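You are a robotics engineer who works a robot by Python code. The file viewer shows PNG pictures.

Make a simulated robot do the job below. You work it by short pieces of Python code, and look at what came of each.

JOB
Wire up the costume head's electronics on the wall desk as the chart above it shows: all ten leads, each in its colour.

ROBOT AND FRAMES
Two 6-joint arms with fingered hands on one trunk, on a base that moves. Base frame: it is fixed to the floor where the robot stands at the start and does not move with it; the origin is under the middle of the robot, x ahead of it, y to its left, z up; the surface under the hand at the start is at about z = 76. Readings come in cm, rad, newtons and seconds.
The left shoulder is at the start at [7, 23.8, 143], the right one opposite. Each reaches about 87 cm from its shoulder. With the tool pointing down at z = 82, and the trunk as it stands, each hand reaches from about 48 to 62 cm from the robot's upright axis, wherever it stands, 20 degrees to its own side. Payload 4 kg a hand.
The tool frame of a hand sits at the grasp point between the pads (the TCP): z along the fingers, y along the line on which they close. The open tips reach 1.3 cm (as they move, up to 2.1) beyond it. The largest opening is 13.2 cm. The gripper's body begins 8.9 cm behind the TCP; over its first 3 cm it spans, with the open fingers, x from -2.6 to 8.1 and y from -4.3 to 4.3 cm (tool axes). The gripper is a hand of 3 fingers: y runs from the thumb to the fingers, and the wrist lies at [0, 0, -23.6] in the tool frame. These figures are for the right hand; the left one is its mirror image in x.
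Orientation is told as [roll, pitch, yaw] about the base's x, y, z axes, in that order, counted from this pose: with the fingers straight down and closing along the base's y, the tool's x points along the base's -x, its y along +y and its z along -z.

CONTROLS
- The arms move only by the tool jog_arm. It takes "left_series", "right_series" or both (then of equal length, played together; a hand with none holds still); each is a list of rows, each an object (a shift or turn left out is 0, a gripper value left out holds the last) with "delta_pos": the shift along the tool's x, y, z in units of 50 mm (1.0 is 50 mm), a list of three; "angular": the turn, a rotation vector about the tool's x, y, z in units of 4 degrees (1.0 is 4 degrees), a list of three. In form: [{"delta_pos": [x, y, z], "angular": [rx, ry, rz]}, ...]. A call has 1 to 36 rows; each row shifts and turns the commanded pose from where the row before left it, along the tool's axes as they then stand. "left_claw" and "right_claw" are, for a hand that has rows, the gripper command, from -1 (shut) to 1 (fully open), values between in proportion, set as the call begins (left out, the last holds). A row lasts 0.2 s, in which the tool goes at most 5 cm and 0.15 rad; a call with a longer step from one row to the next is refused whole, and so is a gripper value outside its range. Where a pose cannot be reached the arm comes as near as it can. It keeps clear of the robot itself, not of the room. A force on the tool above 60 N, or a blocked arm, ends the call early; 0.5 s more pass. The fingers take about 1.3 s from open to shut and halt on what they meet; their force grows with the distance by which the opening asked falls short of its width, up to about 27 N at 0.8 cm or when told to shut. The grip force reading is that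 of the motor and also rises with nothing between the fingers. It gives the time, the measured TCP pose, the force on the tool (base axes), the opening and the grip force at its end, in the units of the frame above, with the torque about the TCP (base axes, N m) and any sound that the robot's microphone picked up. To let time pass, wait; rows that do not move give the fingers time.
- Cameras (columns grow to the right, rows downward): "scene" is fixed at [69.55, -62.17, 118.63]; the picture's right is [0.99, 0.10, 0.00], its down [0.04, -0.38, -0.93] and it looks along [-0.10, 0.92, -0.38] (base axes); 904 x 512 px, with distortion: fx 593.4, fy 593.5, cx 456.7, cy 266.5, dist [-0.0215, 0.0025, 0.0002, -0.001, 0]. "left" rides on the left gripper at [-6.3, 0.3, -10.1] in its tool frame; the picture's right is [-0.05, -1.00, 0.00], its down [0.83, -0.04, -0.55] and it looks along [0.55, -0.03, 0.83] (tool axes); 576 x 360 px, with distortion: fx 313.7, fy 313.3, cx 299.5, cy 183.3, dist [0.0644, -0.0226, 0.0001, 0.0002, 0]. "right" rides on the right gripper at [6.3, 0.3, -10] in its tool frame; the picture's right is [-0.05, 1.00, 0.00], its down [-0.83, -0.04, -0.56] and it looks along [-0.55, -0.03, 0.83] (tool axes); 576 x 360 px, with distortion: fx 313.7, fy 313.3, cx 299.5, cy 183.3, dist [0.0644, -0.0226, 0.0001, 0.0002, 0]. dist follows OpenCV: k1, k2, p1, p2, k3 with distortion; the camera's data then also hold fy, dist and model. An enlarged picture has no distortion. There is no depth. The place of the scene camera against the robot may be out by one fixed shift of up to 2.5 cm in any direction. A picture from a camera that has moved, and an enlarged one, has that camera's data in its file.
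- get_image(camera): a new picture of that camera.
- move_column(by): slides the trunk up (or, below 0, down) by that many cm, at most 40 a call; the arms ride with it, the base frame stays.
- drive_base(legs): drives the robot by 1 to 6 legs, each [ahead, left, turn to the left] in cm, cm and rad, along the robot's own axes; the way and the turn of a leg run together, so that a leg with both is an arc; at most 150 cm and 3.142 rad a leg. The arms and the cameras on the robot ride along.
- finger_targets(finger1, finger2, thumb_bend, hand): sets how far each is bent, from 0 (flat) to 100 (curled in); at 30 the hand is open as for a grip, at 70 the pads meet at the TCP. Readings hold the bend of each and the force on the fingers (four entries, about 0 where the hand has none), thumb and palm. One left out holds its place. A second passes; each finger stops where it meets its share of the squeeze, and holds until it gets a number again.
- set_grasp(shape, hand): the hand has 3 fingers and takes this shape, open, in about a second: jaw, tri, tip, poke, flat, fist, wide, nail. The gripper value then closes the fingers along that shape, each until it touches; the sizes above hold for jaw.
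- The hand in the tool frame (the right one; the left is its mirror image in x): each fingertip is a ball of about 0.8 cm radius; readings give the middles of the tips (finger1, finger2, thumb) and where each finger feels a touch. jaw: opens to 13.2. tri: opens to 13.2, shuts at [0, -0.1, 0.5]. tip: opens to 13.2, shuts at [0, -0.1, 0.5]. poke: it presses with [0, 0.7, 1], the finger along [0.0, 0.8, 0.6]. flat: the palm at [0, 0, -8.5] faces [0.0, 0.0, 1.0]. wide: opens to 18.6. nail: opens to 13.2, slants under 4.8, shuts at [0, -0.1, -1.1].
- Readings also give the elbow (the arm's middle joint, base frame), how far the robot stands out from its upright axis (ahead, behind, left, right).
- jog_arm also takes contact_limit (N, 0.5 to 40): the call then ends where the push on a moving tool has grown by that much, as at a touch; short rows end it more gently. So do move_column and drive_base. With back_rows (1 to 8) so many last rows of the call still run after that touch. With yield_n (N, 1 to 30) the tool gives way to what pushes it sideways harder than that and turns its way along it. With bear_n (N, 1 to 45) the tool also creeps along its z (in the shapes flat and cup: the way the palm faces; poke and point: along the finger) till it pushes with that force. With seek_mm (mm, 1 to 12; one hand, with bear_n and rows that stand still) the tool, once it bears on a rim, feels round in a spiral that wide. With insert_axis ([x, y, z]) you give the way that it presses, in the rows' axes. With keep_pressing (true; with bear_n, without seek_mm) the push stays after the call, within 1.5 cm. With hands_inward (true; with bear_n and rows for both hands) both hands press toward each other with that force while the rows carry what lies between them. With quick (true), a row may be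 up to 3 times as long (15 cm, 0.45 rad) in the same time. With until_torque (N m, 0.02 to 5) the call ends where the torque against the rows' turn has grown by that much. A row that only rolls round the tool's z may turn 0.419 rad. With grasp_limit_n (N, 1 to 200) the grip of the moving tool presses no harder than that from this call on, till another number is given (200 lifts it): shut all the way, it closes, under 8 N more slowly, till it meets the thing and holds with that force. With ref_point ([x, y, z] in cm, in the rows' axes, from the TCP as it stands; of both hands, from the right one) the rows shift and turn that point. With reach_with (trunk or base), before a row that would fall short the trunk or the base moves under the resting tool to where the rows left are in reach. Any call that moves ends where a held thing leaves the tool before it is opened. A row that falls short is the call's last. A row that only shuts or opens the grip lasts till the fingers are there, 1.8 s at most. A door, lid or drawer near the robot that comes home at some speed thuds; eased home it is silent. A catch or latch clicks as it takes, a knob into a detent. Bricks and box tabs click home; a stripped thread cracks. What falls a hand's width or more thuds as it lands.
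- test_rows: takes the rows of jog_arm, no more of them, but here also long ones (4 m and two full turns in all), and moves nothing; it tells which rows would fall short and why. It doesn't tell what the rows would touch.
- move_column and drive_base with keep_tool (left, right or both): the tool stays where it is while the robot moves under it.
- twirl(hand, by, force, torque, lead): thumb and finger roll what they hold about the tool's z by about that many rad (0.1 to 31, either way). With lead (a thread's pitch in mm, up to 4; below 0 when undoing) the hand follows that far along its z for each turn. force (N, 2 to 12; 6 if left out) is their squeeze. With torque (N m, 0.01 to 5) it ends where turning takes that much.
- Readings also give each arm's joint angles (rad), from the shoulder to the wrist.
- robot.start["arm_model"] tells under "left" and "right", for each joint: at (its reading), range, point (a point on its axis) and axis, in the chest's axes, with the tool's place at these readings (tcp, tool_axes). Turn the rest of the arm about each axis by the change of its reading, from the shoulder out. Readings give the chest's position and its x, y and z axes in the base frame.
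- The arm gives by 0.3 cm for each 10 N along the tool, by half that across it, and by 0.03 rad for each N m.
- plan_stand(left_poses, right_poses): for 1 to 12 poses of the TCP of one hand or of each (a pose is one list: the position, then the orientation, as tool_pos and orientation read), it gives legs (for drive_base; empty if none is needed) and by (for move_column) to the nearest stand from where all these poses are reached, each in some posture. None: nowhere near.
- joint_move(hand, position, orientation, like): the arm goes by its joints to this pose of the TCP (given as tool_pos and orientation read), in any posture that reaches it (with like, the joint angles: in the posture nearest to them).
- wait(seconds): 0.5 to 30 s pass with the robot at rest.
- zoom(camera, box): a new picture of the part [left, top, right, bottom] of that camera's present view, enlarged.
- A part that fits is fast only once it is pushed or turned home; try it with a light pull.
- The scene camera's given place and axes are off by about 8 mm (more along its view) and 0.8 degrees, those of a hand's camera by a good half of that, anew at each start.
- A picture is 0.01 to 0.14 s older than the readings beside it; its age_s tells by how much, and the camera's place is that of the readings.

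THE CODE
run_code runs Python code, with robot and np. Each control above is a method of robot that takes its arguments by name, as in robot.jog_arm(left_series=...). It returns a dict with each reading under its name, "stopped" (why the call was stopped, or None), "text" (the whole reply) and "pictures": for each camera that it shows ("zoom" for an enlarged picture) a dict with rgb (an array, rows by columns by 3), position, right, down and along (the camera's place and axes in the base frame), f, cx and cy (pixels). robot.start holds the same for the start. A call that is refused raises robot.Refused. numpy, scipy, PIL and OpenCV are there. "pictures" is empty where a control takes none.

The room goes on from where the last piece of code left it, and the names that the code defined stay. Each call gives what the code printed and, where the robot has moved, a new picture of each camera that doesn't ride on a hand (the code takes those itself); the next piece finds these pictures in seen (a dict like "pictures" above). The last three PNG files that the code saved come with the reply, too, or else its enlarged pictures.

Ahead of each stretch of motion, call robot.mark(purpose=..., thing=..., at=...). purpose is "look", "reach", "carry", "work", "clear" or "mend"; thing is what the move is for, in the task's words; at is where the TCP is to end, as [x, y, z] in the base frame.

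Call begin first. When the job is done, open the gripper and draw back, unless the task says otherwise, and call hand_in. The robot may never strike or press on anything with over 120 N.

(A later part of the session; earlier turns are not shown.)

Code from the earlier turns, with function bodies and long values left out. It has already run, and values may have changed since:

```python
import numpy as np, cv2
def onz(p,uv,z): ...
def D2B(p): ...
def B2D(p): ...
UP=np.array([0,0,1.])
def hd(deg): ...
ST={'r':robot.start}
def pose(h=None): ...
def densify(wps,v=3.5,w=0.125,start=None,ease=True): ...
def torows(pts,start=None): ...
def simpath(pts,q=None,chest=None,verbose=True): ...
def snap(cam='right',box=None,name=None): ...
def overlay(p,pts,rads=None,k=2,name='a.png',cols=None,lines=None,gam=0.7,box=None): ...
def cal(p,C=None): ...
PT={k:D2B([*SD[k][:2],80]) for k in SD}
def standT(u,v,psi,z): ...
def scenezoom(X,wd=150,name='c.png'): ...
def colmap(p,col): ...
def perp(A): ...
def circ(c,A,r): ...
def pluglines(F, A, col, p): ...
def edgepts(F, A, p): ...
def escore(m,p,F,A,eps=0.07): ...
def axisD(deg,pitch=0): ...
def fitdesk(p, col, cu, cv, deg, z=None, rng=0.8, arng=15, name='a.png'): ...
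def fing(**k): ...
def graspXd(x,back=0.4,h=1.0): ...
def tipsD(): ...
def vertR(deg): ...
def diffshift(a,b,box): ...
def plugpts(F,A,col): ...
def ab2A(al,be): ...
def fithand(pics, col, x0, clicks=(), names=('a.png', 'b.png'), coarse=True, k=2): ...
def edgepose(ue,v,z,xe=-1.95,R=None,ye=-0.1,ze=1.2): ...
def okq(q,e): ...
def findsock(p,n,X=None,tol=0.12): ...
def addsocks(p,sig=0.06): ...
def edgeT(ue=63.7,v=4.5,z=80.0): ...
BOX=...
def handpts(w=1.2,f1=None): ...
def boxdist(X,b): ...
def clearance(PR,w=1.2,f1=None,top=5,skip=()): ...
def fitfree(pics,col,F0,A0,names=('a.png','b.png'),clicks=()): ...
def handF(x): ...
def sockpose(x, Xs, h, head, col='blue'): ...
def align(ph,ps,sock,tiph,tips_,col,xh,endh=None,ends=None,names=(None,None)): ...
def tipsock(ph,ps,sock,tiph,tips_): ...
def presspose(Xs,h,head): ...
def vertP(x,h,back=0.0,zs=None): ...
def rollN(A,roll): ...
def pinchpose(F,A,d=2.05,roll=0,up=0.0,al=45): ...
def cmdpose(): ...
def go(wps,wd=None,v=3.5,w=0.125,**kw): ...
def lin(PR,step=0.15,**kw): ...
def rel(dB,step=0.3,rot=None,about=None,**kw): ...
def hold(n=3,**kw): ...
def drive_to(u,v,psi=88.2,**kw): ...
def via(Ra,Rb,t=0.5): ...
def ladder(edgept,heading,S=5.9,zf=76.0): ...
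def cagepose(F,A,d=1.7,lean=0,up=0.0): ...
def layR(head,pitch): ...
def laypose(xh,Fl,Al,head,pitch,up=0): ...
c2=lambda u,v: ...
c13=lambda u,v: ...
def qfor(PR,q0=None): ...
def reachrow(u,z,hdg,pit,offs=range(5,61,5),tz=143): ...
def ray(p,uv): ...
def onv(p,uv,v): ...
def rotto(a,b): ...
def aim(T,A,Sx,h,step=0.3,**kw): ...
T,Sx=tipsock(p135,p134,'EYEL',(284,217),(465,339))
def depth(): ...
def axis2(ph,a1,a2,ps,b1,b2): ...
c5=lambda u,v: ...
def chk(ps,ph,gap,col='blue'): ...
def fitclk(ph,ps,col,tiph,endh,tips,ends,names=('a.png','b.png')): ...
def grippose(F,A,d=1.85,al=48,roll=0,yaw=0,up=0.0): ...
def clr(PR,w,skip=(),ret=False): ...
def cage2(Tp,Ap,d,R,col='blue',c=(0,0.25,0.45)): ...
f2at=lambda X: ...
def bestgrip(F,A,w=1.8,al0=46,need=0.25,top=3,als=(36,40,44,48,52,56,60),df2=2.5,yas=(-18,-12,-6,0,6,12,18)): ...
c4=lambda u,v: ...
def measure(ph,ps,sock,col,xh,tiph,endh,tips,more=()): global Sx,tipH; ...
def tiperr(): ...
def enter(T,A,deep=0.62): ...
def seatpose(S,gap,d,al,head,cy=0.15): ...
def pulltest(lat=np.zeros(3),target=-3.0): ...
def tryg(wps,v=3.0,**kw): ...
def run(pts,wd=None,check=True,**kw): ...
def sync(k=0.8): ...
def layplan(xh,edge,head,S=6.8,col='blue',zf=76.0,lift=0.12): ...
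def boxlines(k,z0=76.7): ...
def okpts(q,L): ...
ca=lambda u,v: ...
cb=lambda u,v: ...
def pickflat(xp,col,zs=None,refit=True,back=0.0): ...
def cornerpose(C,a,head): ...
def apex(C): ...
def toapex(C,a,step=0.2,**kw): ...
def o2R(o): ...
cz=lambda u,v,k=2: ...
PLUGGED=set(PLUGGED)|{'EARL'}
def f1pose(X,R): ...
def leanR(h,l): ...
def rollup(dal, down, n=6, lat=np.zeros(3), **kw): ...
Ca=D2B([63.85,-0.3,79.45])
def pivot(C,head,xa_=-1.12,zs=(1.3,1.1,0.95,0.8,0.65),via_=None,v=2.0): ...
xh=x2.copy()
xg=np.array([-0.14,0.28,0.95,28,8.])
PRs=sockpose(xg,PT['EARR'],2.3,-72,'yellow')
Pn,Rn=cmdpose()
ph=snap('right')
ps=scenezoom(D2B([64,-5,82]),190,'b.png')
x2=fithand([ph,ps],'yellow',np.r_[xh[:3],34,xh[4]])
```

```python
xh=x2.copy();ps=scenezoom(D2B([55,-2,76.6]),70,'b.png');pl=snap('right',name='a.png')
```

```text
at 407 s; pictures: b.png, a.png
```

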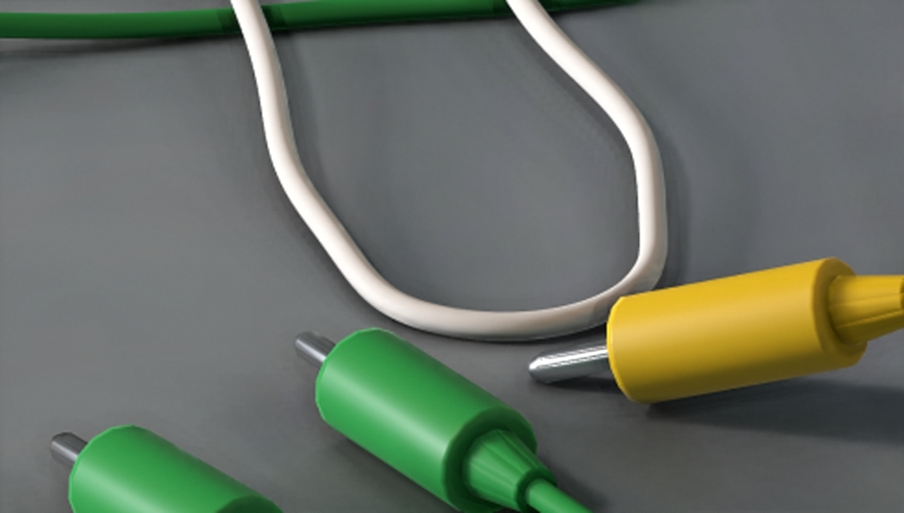

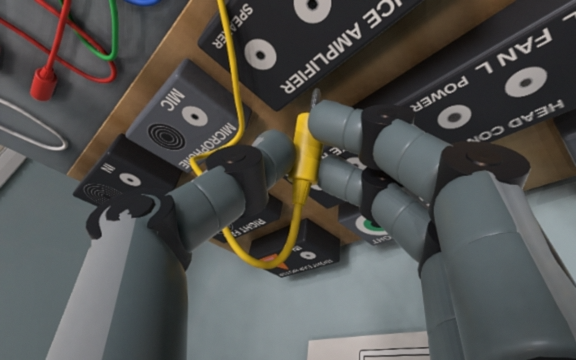

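```python
PRs=sockpose(xh,PT['EARR'],2.3,-68,'yellow');print(B2D(PRs[0]),qfor(PRs),clr(sockpose(xh,PT['EARR'],0.8,-68,'yellow'),0.8,ret=True))
Pn,Rn=cmdpose()
r=tryg([(PRs[0]+D2B([-2.5,2.2,1.3]),via(Rn,PRs[1],0.75)),PRs],v=1.6)
print(ST['r']['right_fingertips'],ST['r'].get('right_touch'))
ph=snap('right',box=[220,30,412,230],name='a.png');ps=scenezoom(PT['EARR']+UP*2.5,110,'b.png');pw=scenezoom(D2B([66,-10,80]),240,'c.png')
```

```text
[ 76.01919837 -14.27194554  83.88432534] (array([-0.01200293,  0.65843866,  0.98062775,  0.24698871, -1.65455373,
        0.64286094]), np.float64(6.416842321875785e-05), np.float64(0.35257627426380167)) (np.float64(0.616855026307843), ('f1_0', 'ctl'))
sim n 8 err 0.00 marg [0.89 1.06 0.95 2.22 0.32 2.33] maxdq 0.09 min|q5| 1.57 qend [-0.01  0.66  0.98  0.25 -1.65  0.64]
min clr (np.float64(2.29644116259571), ('f1_0', 'ctl'))
t 408.7 stop None | D [ 76.08 -14.34  83.89] o [-0.204, -0.713, -0.565] F [-0.  -0.7  0.4] w 0.82 gf 3.6 ff [0.1, 2.1, 0.0, 0.0, 2.2, 0.0] q [-0.03  0.67  0.99  0.26 -1.66  0.64]
   lag [ 0.06 -0.07  0.01]
[[1.24, 0.86, 0.33], [-1.24, 1.09, 0.51], [0.02, -1.16, 0.33]] [None, [-0.96, 0.53, 0.48], [-0.22, -0.55, 0.52]]
at 409 s; pictures: scene, a.png, b.png, c.png
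```

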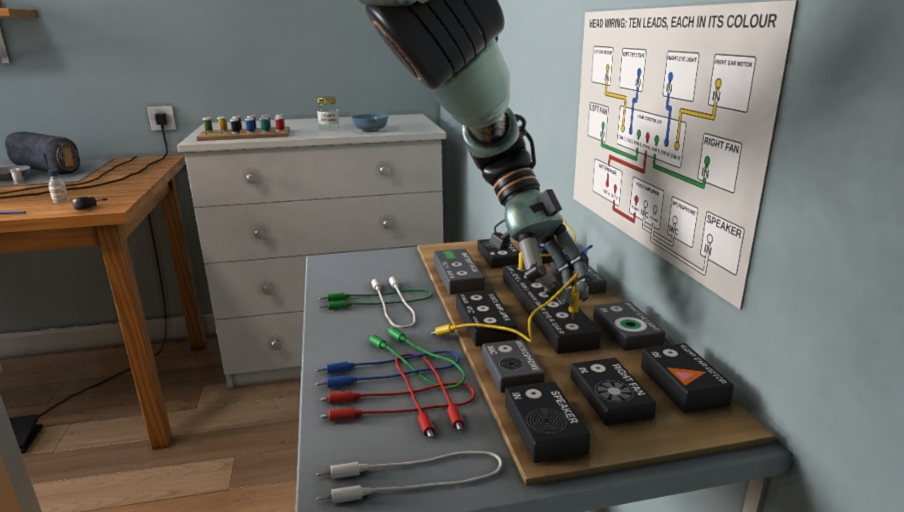

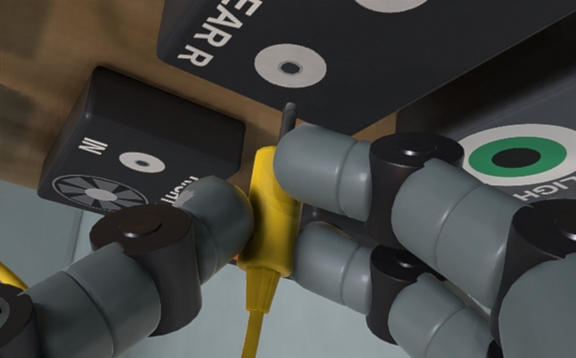

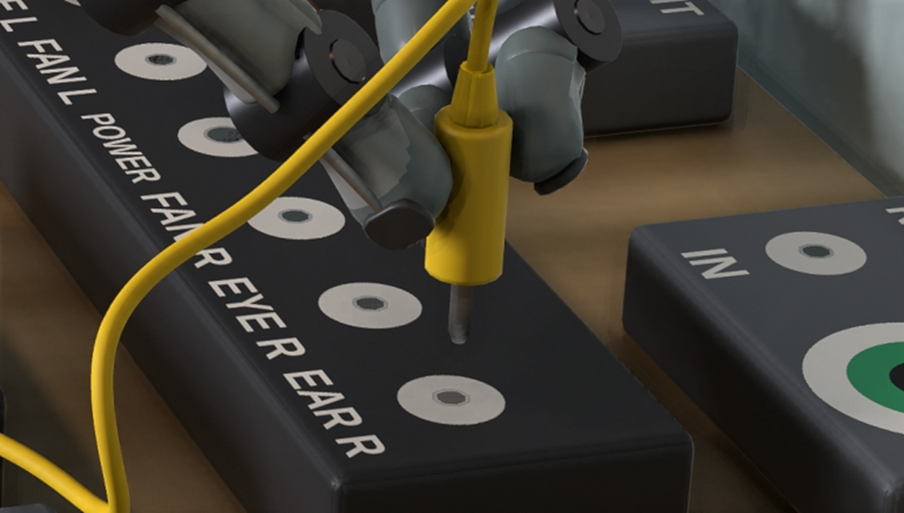

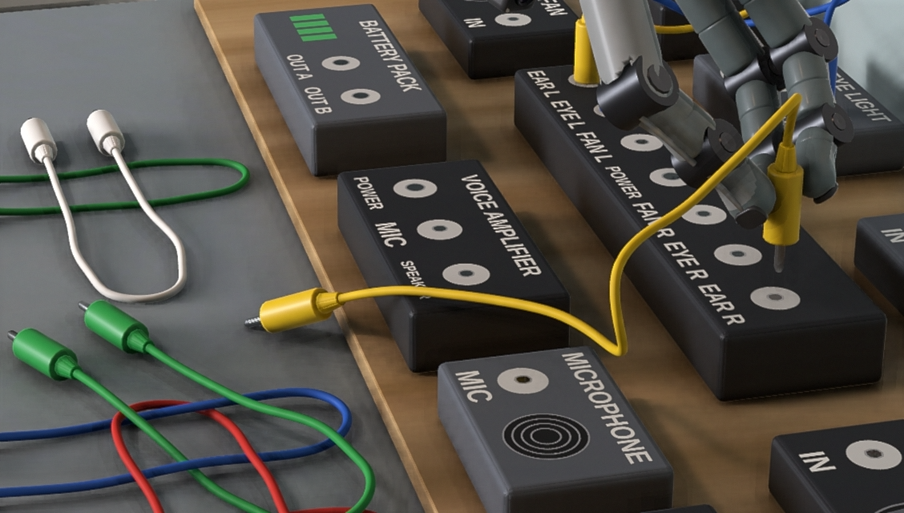

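```python
T,A,xh=measure(ph,ps,'EARR','yellow',xh,(291,102),(258,310),(459,344),more=[(1,'end',(477,66))])
assert np.linalg.norm(B2D(T-Sx)[:2])<0.8 and A[2]<-0.97
robot.mark(purpose='work',thing='second yellow lead plug into EAR R',at=(pose()[0]-UP*2.3).round(1).tolist())
d=enter(T,A)
print(ST['r']['right_fingertips'],ST['r'].get('right_touch'),tipsD())
ph=snap('right');ps=scenezoom(PT['EARR']+UP*1.5,110,'b.png');chk(ps,ph,1.4-d,'yellow')
```

```text
tip-socket [0.11 0.08 0.95] [[289.8, 66.6], [450.8, 399.3]]
in hand [-0.19  0.1   0.85 42.62 10.87] score [np.float64(0.35), np.float64(0.47)] click 0.026
   tip s 0.72 dist 1.54 [ 0.95  0.62 -1.04]
   tip s -0.76 dist 1.27 [-0.55  1.13  0.21]
   tip s -0.47 dist 1.30 [ 0.52 -1.17 -0.18]
axis [ 0.02   0.036 -0.999] sock-PT [ 0.05  0.04 -0.02]
t 409.8 stop None | D [ 75.91 -14.23  83.33] o [-0.249, -0.723, -0.535] F [ 0.3 -0.4 -0.4] w 0.82 gf 3.3 ff [0.1, 2.1, 0.1, 0.0, 2.2, 0.0] q [ 0.03  0.64  0.91  0.22 -1.65  0.6 ]
   lag [-0.1   0.04 -0.  ]
   tip rel socket [-0.13  0.09  0.39]
t 411.5 stop None | D [ 76.05 -14.3   82.58] o [-0.249, -0.726, -0.536] F [-0.6  0.3  3.5] w 0.69 gf 4.7 ff [0.9, 2.2, 0.0, 0.0, 2.9, 0.1] q [ 0.06  0.63  0.84  0.2  -1.61  0.59]
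   lag [-0.01  0.02  0.26]
   tip rel socket [ 0.02  0.01 -0.36]
[[1.16, 0.95, 0.45], [-1.26, 1.0, 0.45], [0.05, -1.33, 0.32]] [[0.71, 0.69, 1.46], [-1.05, 0.44, 0.49], [-0.29, -0.69, 0.47]] [[ 76.38 -13.45  81.31]
 [ 77.62 -14.78  82.91]
 [ 74.99 -15.17  82.56]]
at 412 s; pictures: scene, a.png, b.png
```

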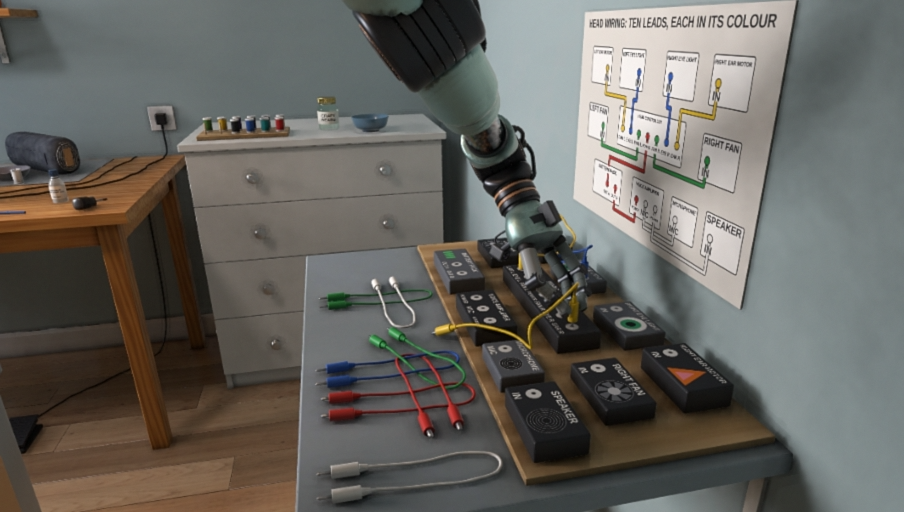

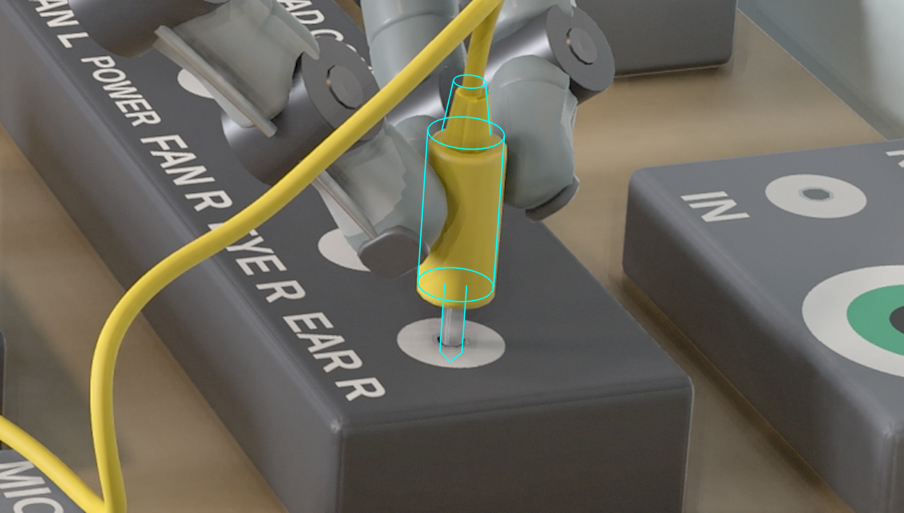

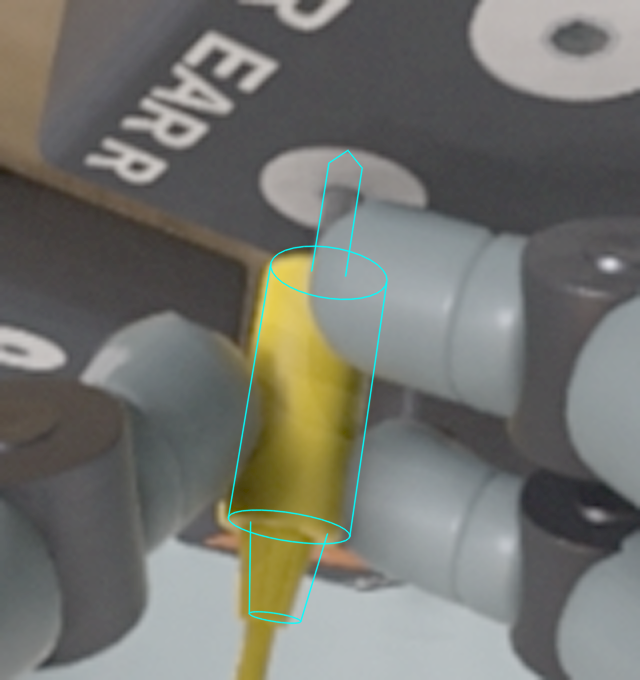

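```python
r=rollup(19,0.4,lat=hd(80)*0.15,wd=0,grasp_limit_n=8)
print(ST['r']['right_fingertips'],ST['r'].get('right_touch'),tipsD())
ph=snap('right');ps=scenezoom(PT['EARR']+UP*1.5,110,'b.png');chk(ps,ph,0.75,'yellow')
```

```text
[-0.25  0.82  1.15  0.67 -1.39  0.67]
t 413.3 stop None | D [ 75.91 -14.08  82.37] o [-0.125, -0.415, -0.601] F [0.  0.4 2. ] w 0.6 gf 8.1 ff [0.0, 4.7, 0.0, 0.0, 4.7, 0.1] q [-0.25  0.82  1.16  0.66 -1.39  0.67]
   lag [-0.17  0.07  0.12]
[[1.19, 0.51, 0.36], [-1.26, 1.0, 0.45], [0.03, -1.25, 0.4]] [None, [-1.07, 0.51, 0.52], [-0.4, -0.63, 0.51]] [[ 75.71 -13.07  81.51]
 [ 77.49 -14.6   82.36]
 [ 74.93 -14.92  82.14]]
at 413 s; pictures: scene, a.png, b.png
```

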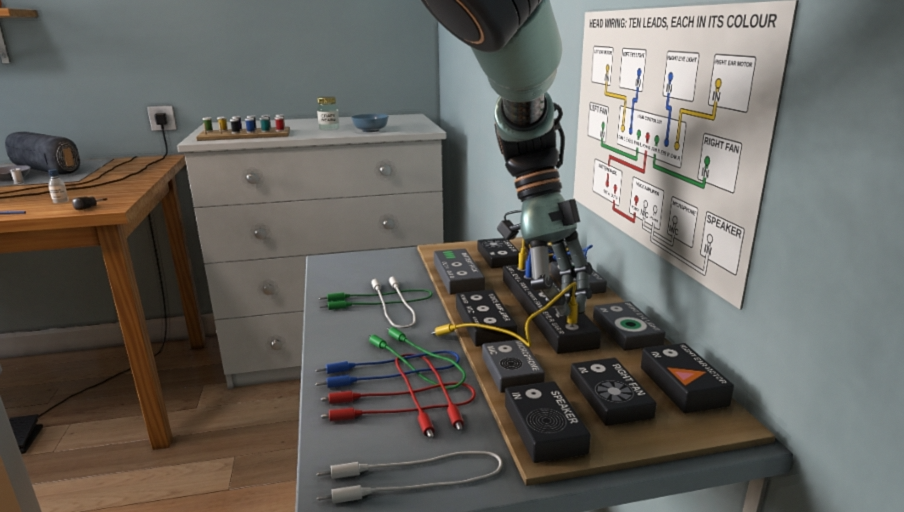

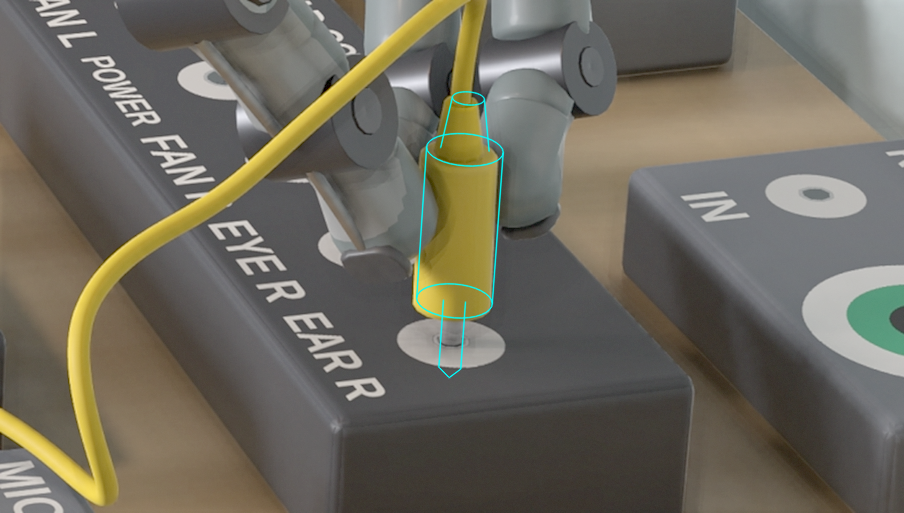

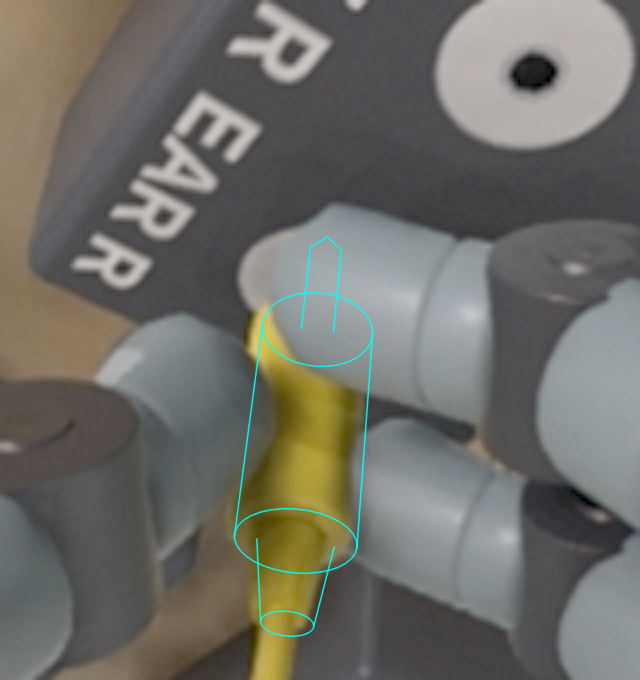

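```python
def press(dz,lat=np.zeros(3),lim=15,g=16):
    Pn,Rn=cmdpose();n=int(np.ceil(dz/0.16))
    r=run([(Pn+lat*0.6,Rn),(Pn+lat-UP*0.03,Rn)]+[(Pn+lat-UP*dz*k/n,Rn) for k in range(1,n+1)],wd=0,grasp_limit_n=g,contact_limit=lim)
    print(ST['r']['right_fingertips'],ST['r'].get('right_touch'),tipsD()[:,2]-Sx[2]);return r
r=press(1.45,lat=D2B([0.08,0,0]))
ph=snap('right');ps=scenezoom(PT['EARR']+UP*1.5,90,'b.png');chk(ps,ph,0,'yellow')
```

```text
t 416.0 stop None | D [ 75.91 -14.16  81.63] o [-0.125, -0.42, -0.6] F [-3.2 -0.8 15.8] w 0.37 gf 15.6 ff [0.0, 12.6, 0.0, 0.0, 17.5, 0.0] q [-0.21  0.79  1.09  0.63 -1.38  0.64]
   lag [-0.24 -0.02  0.83]
[[1.2, -0.18, 0.09], [-1.19, 1.01, 0.41], [0.04, -0.99, 0.35]] [None, [-1.03, 0.56, 0.4], [-0.32, -0.43, 0.38]] [1.42129824 1.97129824 1.75129824]
at 416 s; pictures: scene, a.png, b.png
```

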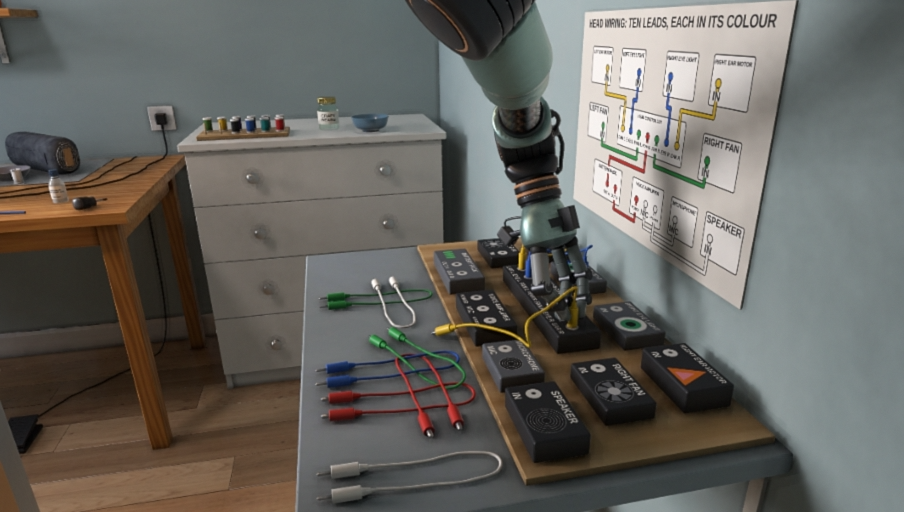

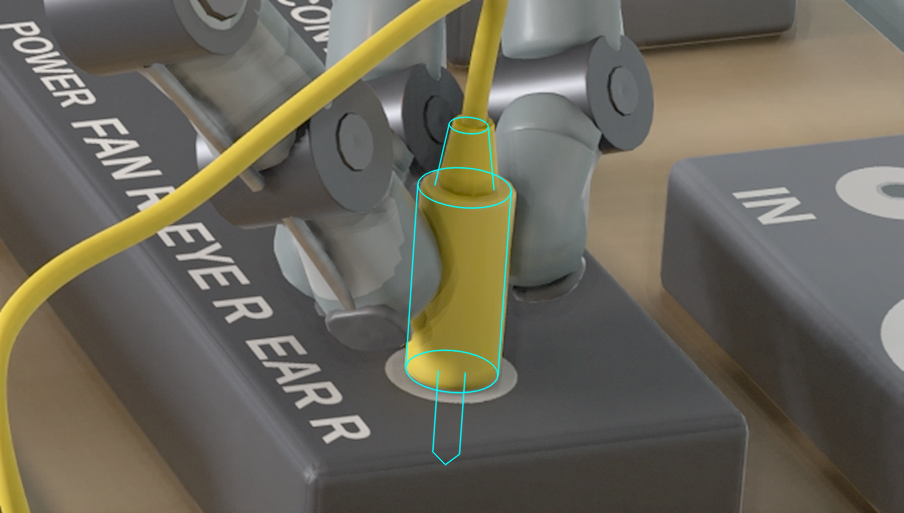

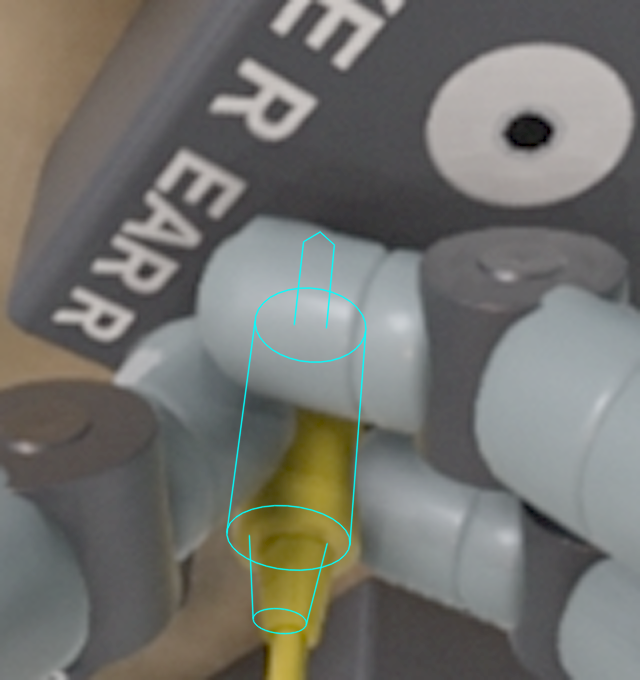

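```python
def pull(lat=np.zeros(3)):
    lag=pose()[0][2]-cmdpose()[0][2]
    rel(UP*(lag+0.38)+lat,step=0.3,wd=0,grasp_limit_n=9)
    if ST['r']['right_force'][2]>-1.8: rel(UP*0.18,step=0.2)
    return ST['r']['right_force'][2]
def letgo(sock,w=1.6):
    PLUGGED.add(sock);Pn,Rn=pose();robot.mark(purpose='clear',thing='plug in '+sock,at=(Pn-Rn[:,2]*5).round(1).tolist())
    Pc,Rc=cmdpose();return run([(Pc-UP*0.15,Rc)]*3,wd=w,grasp_limit_n=5)
fz=pull(D2B([-0.08,0,0]))
ps=scenezoom(PT['EARR']+UP*1.5,90,'b.png');q=cal(ps);overlay(q,[],lines=pluglines(Sx,-UP,'yellow',q),name='b.png',k=1.0,gam=0.55)
if fz<-1.5: letgo('EARR')
pw=scenezoom(D2B([61,-7,77.5]),90,'c.png')
```

```text
t 417.5 stop None | D [ 76.13 -14.03  81.98] o [-0.127, -0.411, -0.6] F [-0.9  0.3 -6.4] w 0.39 gf 9.6 ff [0.0, 4.7, 0.0, 0.0, 6.0, 0.1] q [-0.25  0.81  1.14  0.66 -1.38  0.66]
   lag [ 0.06  0.11 -0.03]
t 418.6 stop None | D [ 76.23 -14.05  81.97] o [-0.127, -0.416, -0.6] F [0.2 0.3 0.1] w 1.55 gf 0.1 ff [0.0, 0.1, 0.0, 0.1, 0.1, 0.0] q [-0.24  0.81  1.13  0.65 -1.38  0.65]
   lag [0.15 0.09 0.11]
at 419 s; pictures: scene, b.png, c.png
```

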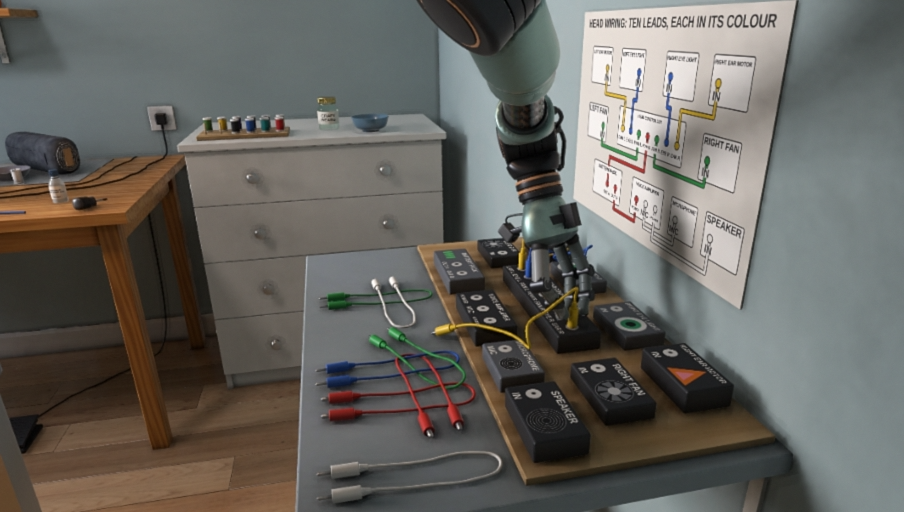

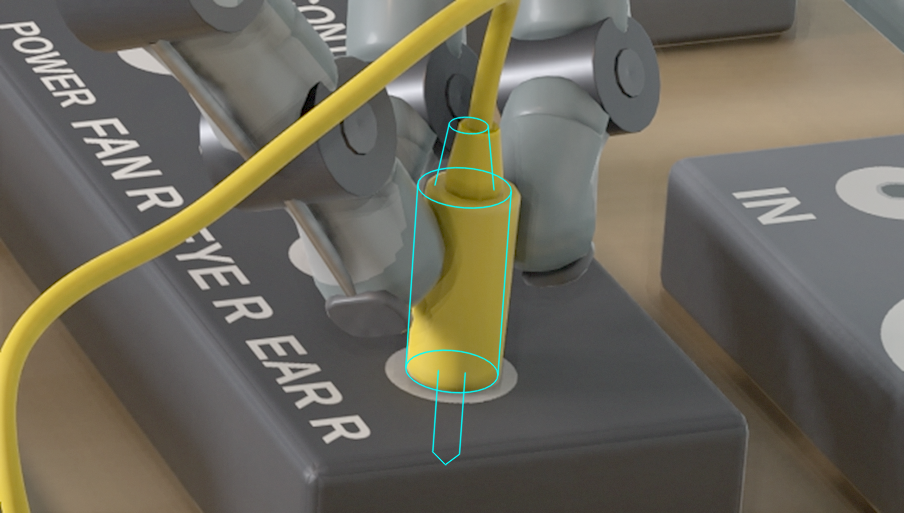

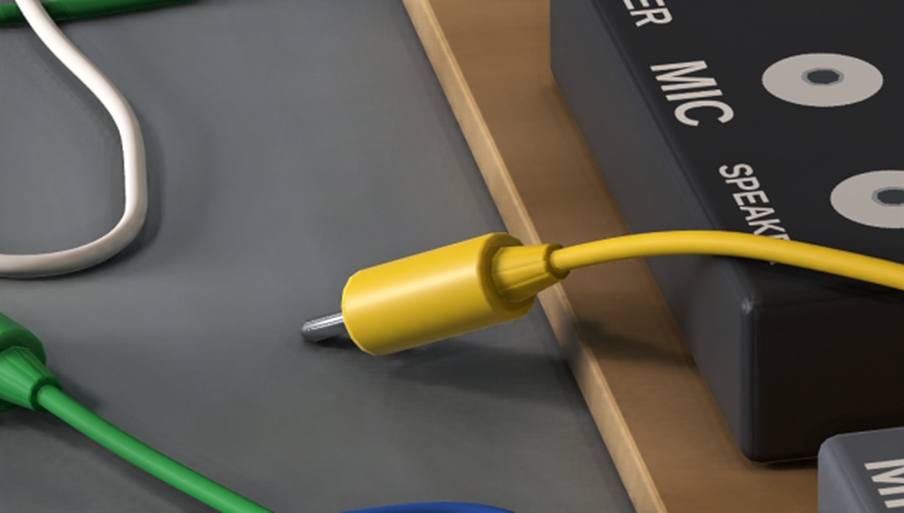

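```python
def ladderfit(p,tip,end,zt=76.12,L=5.0):
    q=cal(p);T=onz(q,tip,zt)[0];d=ray(q,end)[0];o=np.array(q['position']);b=d@(o-T);c=(o-T)@(o-T)-L*L;disc=b*b-c
    out=[]
    for t in (-b-np.sqrt(max(disc,0)),-b+np.sqrt(max(disc,0))):
        A=(T-(o+d*t));A/=np.linalg.norm(A);a=B2D(A);print('tip',B2D(T).round(2),'heading %.0f down %.0f'%(np.degrees(np.arctan2(a[1],a[0]))%360,np.degrees(np.arcsin(-a[2]))));out.append((T-A*1.4,A))
    return out
F,A=ladderfit(pw,(303,334),(556,261))[0]
PRg=bestgrip(F,A,w=1.7,al0=42,df2=2.4)
Pn,Rn=cmdpose()
robot.mark(purpose='reach',thing='other plug of the second yellow lead',at=PRg[0].round(1).tolist())
pre=(PRg[0]-PRg[1][:,2]*4.5,PRg[1])
wps=[(Pn-Rn[:,2]*2.5+UP*0.3,Rn),(Pn-Rn[:,2]*6+UP*0.5,Rn),(D2B([68,-9,89]),via(Rn,pre[1],0.6)),pre]
r=tryg(wps,v=3.0,wd=1.7)
ph=snap('right');ps=scenezoom(F-A*1.3,90,'b.png')
F,A=fitfree([ph,ps],'yellow',F,A)
```

```text
tip [59.03 -5.82 76.12] heading 133 down 29
tip [59.03 -5.82 76.12] heading 211 down -8
[  3.96  -0.06  48.   -20.   -12.     1.51   0.1 ] ik True [-0.68  0.7   1.56  0.69 -0.53  0.38] ('thnail', 'desk') z [ 0.02  0.35 -0.93]
[  4.06  -0.07  56.   -20.    -6.     1.41   0.1 ] ik True [-0.63  0.63  1.62  0.4  -0.71  0.68] ('thnail', 'desk') z [ 0.13  0.28 -0.95]
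[  4.23  -0.15  48.   -25.    -6.     1.51   0.1 ] ik True [-0.7   0.67  1.57  0.57 -0.46  0.51] ('thnail', 'desk') z [ 0.05  0.4  -0.91]
sim n 12 err 0.09 marg [0.04 0.99 0.66 1.87 0.52 1.63] maxdq 0.27 min|q5| 0.49 qend [-0.86  0.87  1.75  0.59 -0.49  0.68]
min clr (np.float64(2.851287558041), ('f2nail', 'amp'))
t 420.8 stop None | D [67.9  -8.97 88.89] o [0.124, -0.061, -0.315] F [ 0.3 -0.2  0.5] w 1.71 gf 0.0 ff [0.0, 0.0, 0.0, 0.0, 0.0, 0.0] q [-1.09  1.56  1.81  0.86 -0.55  1.31]
   >> right hand out of reach, approached as far as the arm can: row 8 (row 8: the arm can't take that pose from this posture; short by 0.7 cm and 0.052 rad)
in hand [ 7.57 -4.07 10.74 64.09  5.77] score [np.float64(0.16), np.float64(0.63)] click 0.0
   tip s -9.59 dist 9.21 [ 2.19  6.61 -6.03]
   tip s -11.73 dist 8.76 [ 1.76  6.84 -5.19]
   tip s -10.95 dist 6.91 [ 2.3   3.45 -5.52]
front [59.9 -6.3 76.6] heading 133.9 down 28.2
at 421 s; pictures: scene, a.png, b.png
```

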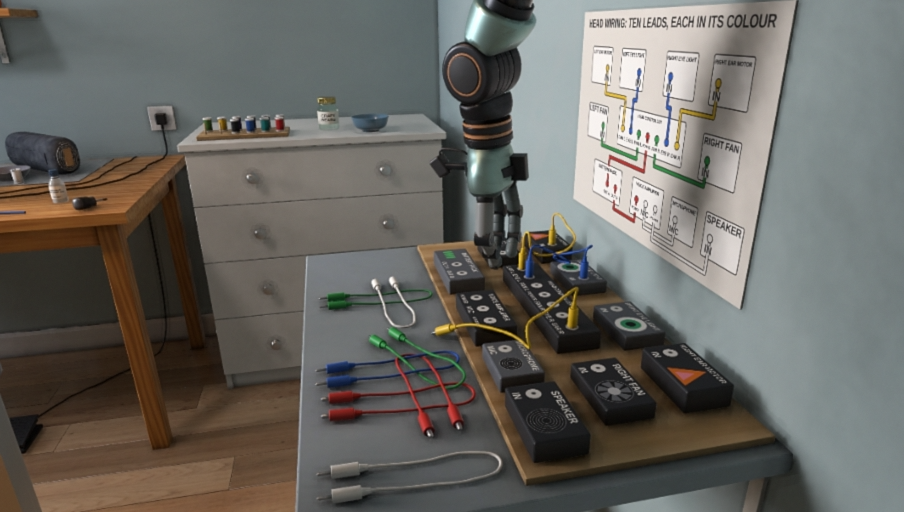

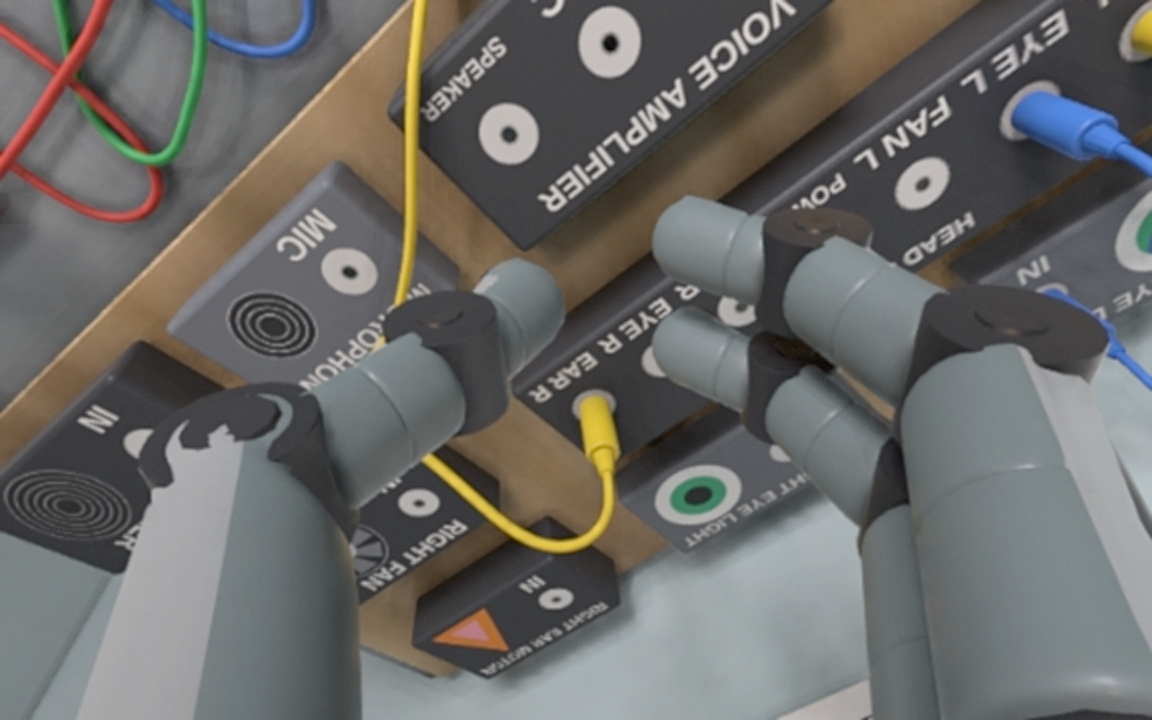

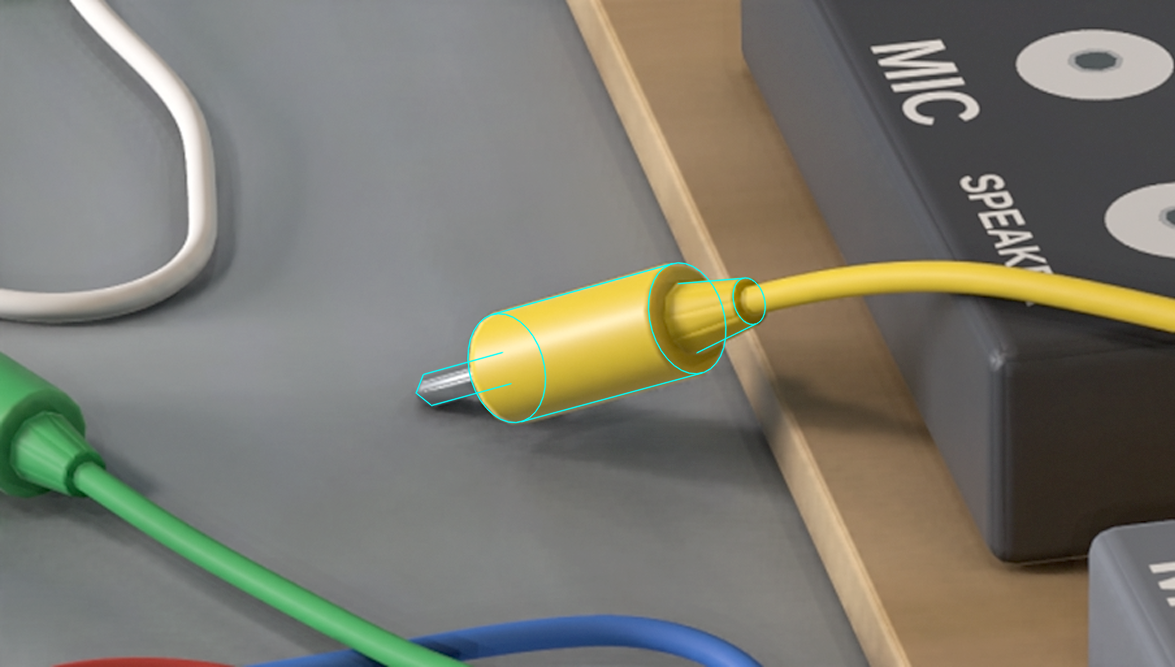

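```python
F,A=ladderfit(pw,(303,334),(556,261))[0]
F=D2B([59.95,-6.55,76.75]);A=axisD(133.7,28.5)
def clr2(PR,w):
    dk=BOX.pop('desk');a=clr(PR,w,ret=True);a2=clr((PR[0]-PR[1][:,2]*1.5,PR[1]),w,ret=True);BOX['desk']=dk
    B0=dict(BOX);BOX.clear();BOX['desk']=dk;b=clr(PR,w);BOX.clear();BOX.update(B0)
    return min(a,a2,key=lambda t:t[0]),b
out=[]
for al in (44,48,52,56,60):
    d=2.4-1.2*np.sin(np.radians(al))
    for ro in range(-35,-4,5):
        for ya in (-24,-18,-12,-6,0):
            PR=grippose(F,A,d,al,ro,ya,0.05);(c,nm),b=clr2(PR,1.5)
            out.append((8*max(0.2-c,0)+8*max(-0.1-b,0)+((al-48)/12)**2*0.5+(ro/30)**2*0.3+(ya/10)**2*0.5,c,b,al,ro,ya,d,nm))
out.sort(key=lambda t:t[0])
for o in out[:8]:
    PR=grippose(F,A,o[6],o[3],o[4],o[5],0.05);q,e,m=qfor(PR,np.array([-0.68,0.7,1.56,0.69,-0.53,0.38]));print(np.round(o[:7],2),o[7],q.round(2),round(m,2))
```

```text
tip [59.03 -5.82 76.12] heading 133 down 29
tip [59.03 -5.82 76.12] heading 211 down -8
[  2.61   0.2   -0.34  56.   -30.    -6.     1.41] ('f2nail', 'board') [-0.68  0.57  1.61  0.17 -0.55  0.72] 0.47
[  2.65   0.16  -0.32  52.   -30.    -6.     1.45] ('f2_0', 'amp') [-0.7   0.61  1.59  0.3  -0.46  0.64] 0.45
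[  2.71   0.12  -0.24  52.   -25.   -12.     1.45] ('f2nail', 'board') [-0.68  0.64  1.59  0.44 -0.53  0.49] 0.48
[  2.76   0.25  -0.32  48.   -30.   -12.     1.51] ('f2nail', 'board') [-0.71  0.64  1.55  0.5  -0.37  0.38] 0.44
[  2.77   0.14  -0.24  56.   -25.   -12.     1.41] ('f2nail', 'board') [-0.66  0.6   1.61  0.3  -0.62  0.58] 0.5
[  2.83   0.17  -0.24  60.   -25.   -12.     1.36] ('f2nail', 'board') [-0.63  0.56  1.63  0.19 -0.71  0.63] 0.52
[  2.86   0.18  -0.3   44.   -30.   -12.     1.57] ('f2_0', 'amp') [-0.72  0.67  1.51  0.79 -0.3   0.12] 0.44
[  2.9    0.27  -0.33  52.   -30.   -12.     1.45] ('f2nail', 'board') [-0.7   0.61  1.59  0.3  -0.46  0.53] 0.45
at 421 s; pictures: none, as the robot has not moved
```

```python
def bestgrip2(F,A,w=1.5,als=(40,44,48,52,56),df2=2.35,q0=None,top=6,al0=46):
    out=[]
    for al in als:
        d=df2-1.2*np.sin(np.radians(al));um=0.6*np.cos(np.radians(al))
        for ro in range(-40,41,5):
            for ya in (-12,-6,0,6):
                for up in (0.3*um,0.85*um):
                    PR=grippose(F,A,d,al,ro,ya,up);(c,nm),b=clr2(PR,w)
                    out.append((8*max(0.25-c,0)+8*max(0.0-b,0)+((al-al0)/12)**2*0.5+(ro/30)**2*0.2+((ya+2)/10)**2*0.5,c,b,al,ro,ya,d,up,nm))
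    out.sort(key=lambda t:t[0]);res=[]
    for o in out[:top]:
        PR=grippose(F,A,o[6],o[3],o[4],o[5],o[7]);q,e,m=qfor(PR,q0);print(np.round(o[:8],2),o[8],q.round(2),round(e,2),round(m,2));res.append(o)
    return res
res=bestgrip2(F,A,q0=np.array([-0.68,0.7,1.56,0.69,-0.53,0.38]))
```

```text
[ 8.10e-01  3.20e-01 -2.00e-02  4.80e+01 -2.50e+01 -1.20e+01  1.46e+00
  3.40e-01] ('f2_0', 'amp') [-0.7   0.67  1.57  0.6  -0.45  0.37] 0.0 0.46
[ 8.10e-01  2.30e-01  2.00e-02  4.40e+01 -2.50e+01 -1.20e+01  1.52e+00
  3.70e-01] ('f2_0', 'amp') [-0.71  0.7   1.53  0.84 -0.38  0.16] 0.0 0.45
[ 9.60e-01  2.50e-01  3.00e-02  5.60e+01 -2.00e+01 -1.20e+01  1.36e+00
  2.90e-01] ('f2nail', 'board') [-0.63  0.63  1.62  0.42 -0.7   0.55] 0.0 0.52
[  1.07   0.21  -0.06  44.   -30.    -6.     1.52   0.37] ('f2_0', 'amp') [-0.72  0.67  1.53  0.76 -0.3   0.26] 0.0 0.43
[  1.13   0.31  -0.1   48.   -30.    -6.     1.46   0.34] ('f2_0', 'amp') [-0.72  0.65  1.57  0.48 -0.38  0.5 ] 0.01 0.44
[ 1.18e+00  3.90e-01 -5.00e-02  5.20e+01 -2.50e+01 -1.20e+01  1.40e+00
  3.10e-01] ('f2nail', 'board') [-0.68  0.64  1.6   0.43 -0.54  0.5 ] 0.01 0.47
at 421 s; pictures: none, as the robot has not moved
```

```python
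np.set_printoptions(suppress=True)
GP=(1.46,48,-25,-9,0.34)
PRg=grippose(F,A,*GP);pre=(PRg[0]-PRg[1][:,2]*3.5,PRg[1]);print(B2D(pre[0]),clr2(PRg,1.5))
Pn,Rn=cmdpose()
wps=[(D2B([63.5,-8.5,86]),via(Rn,pre[1],0.25)),pre]
pts=densify(wps,2.5,0.1,start=cmdpose());simpath(pts);print(robot.test_rows(right_series=torows(pts,cmdpose()))['text'][:300])
r=tryg(wps,v=2.5,w=0.1,wd=1.55)
ph=snap('right');ps=scenezoom(F-A*1.3,90,'b.png')
F,A=fitfree([ph,ps],'yellow',F,A)
```

```text
[60.47310568 -9.06405161 81.32845999] ((np.float64(0.19539401973076864), ('f2_0', 'amp')), np.float64(-0.010165008637957829))
sim n 7 err 0.01 marg [0.24 1.2  0.67 2.05 1.21 1.89] maxdq 0.24 min|q5| 0.44 qend [-0.83  0.8   1.71  0.49 -0.44  0.68]
every row is in reach
right fingertips at the last pose, as now bent (base frame): [[59.4, 11.7, 81.6], [61.7, 11.6, 81.3], [60.2, 8.5, 80.2]]
sim n 7 err 0.01 marg [0.24 1.2  0.67 2.05 1.21 1.89] maxdq 0.24 min|q5| 0.44 qend [-0.83  0.8   1.71  0.49 -0.44  0.68]
min clr (np.float64(2.012045219222502), ('f2nail', 'amp'))
t 422.5 stop None | D [60.49 -9.12 81.33] o [0.401, 0.115, -0.058] F [ 0.  -0.2  1. ] w 1.62 gf 0.0 ff [0.1, 0.0, 0.1, 0.0, 0.0, 0.0] q [-0.84  0.8   1.71  0.5  -0.43  0.68]
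   lag [ 0.02 -0.06  0.  ]
in hand [ 0.04  0.03  4.3  48.4   7.04] score [np.float64(0.44), np.float64(0.43)] click 0.0
   tip s -1.45 dist 3.97 [ 2.21  1.72 -2.81]
   tip s -3.24 dist 2.87 [ 1.2   1.95 -1.72]
   tip s -2.78 dist 3.18 [ 2.02 -1.37 -2.03]
front [59.86 -6.53 76.72] heading 133.9 down 28.0
at 423 s; pictures: scene, a.png, b.png
```

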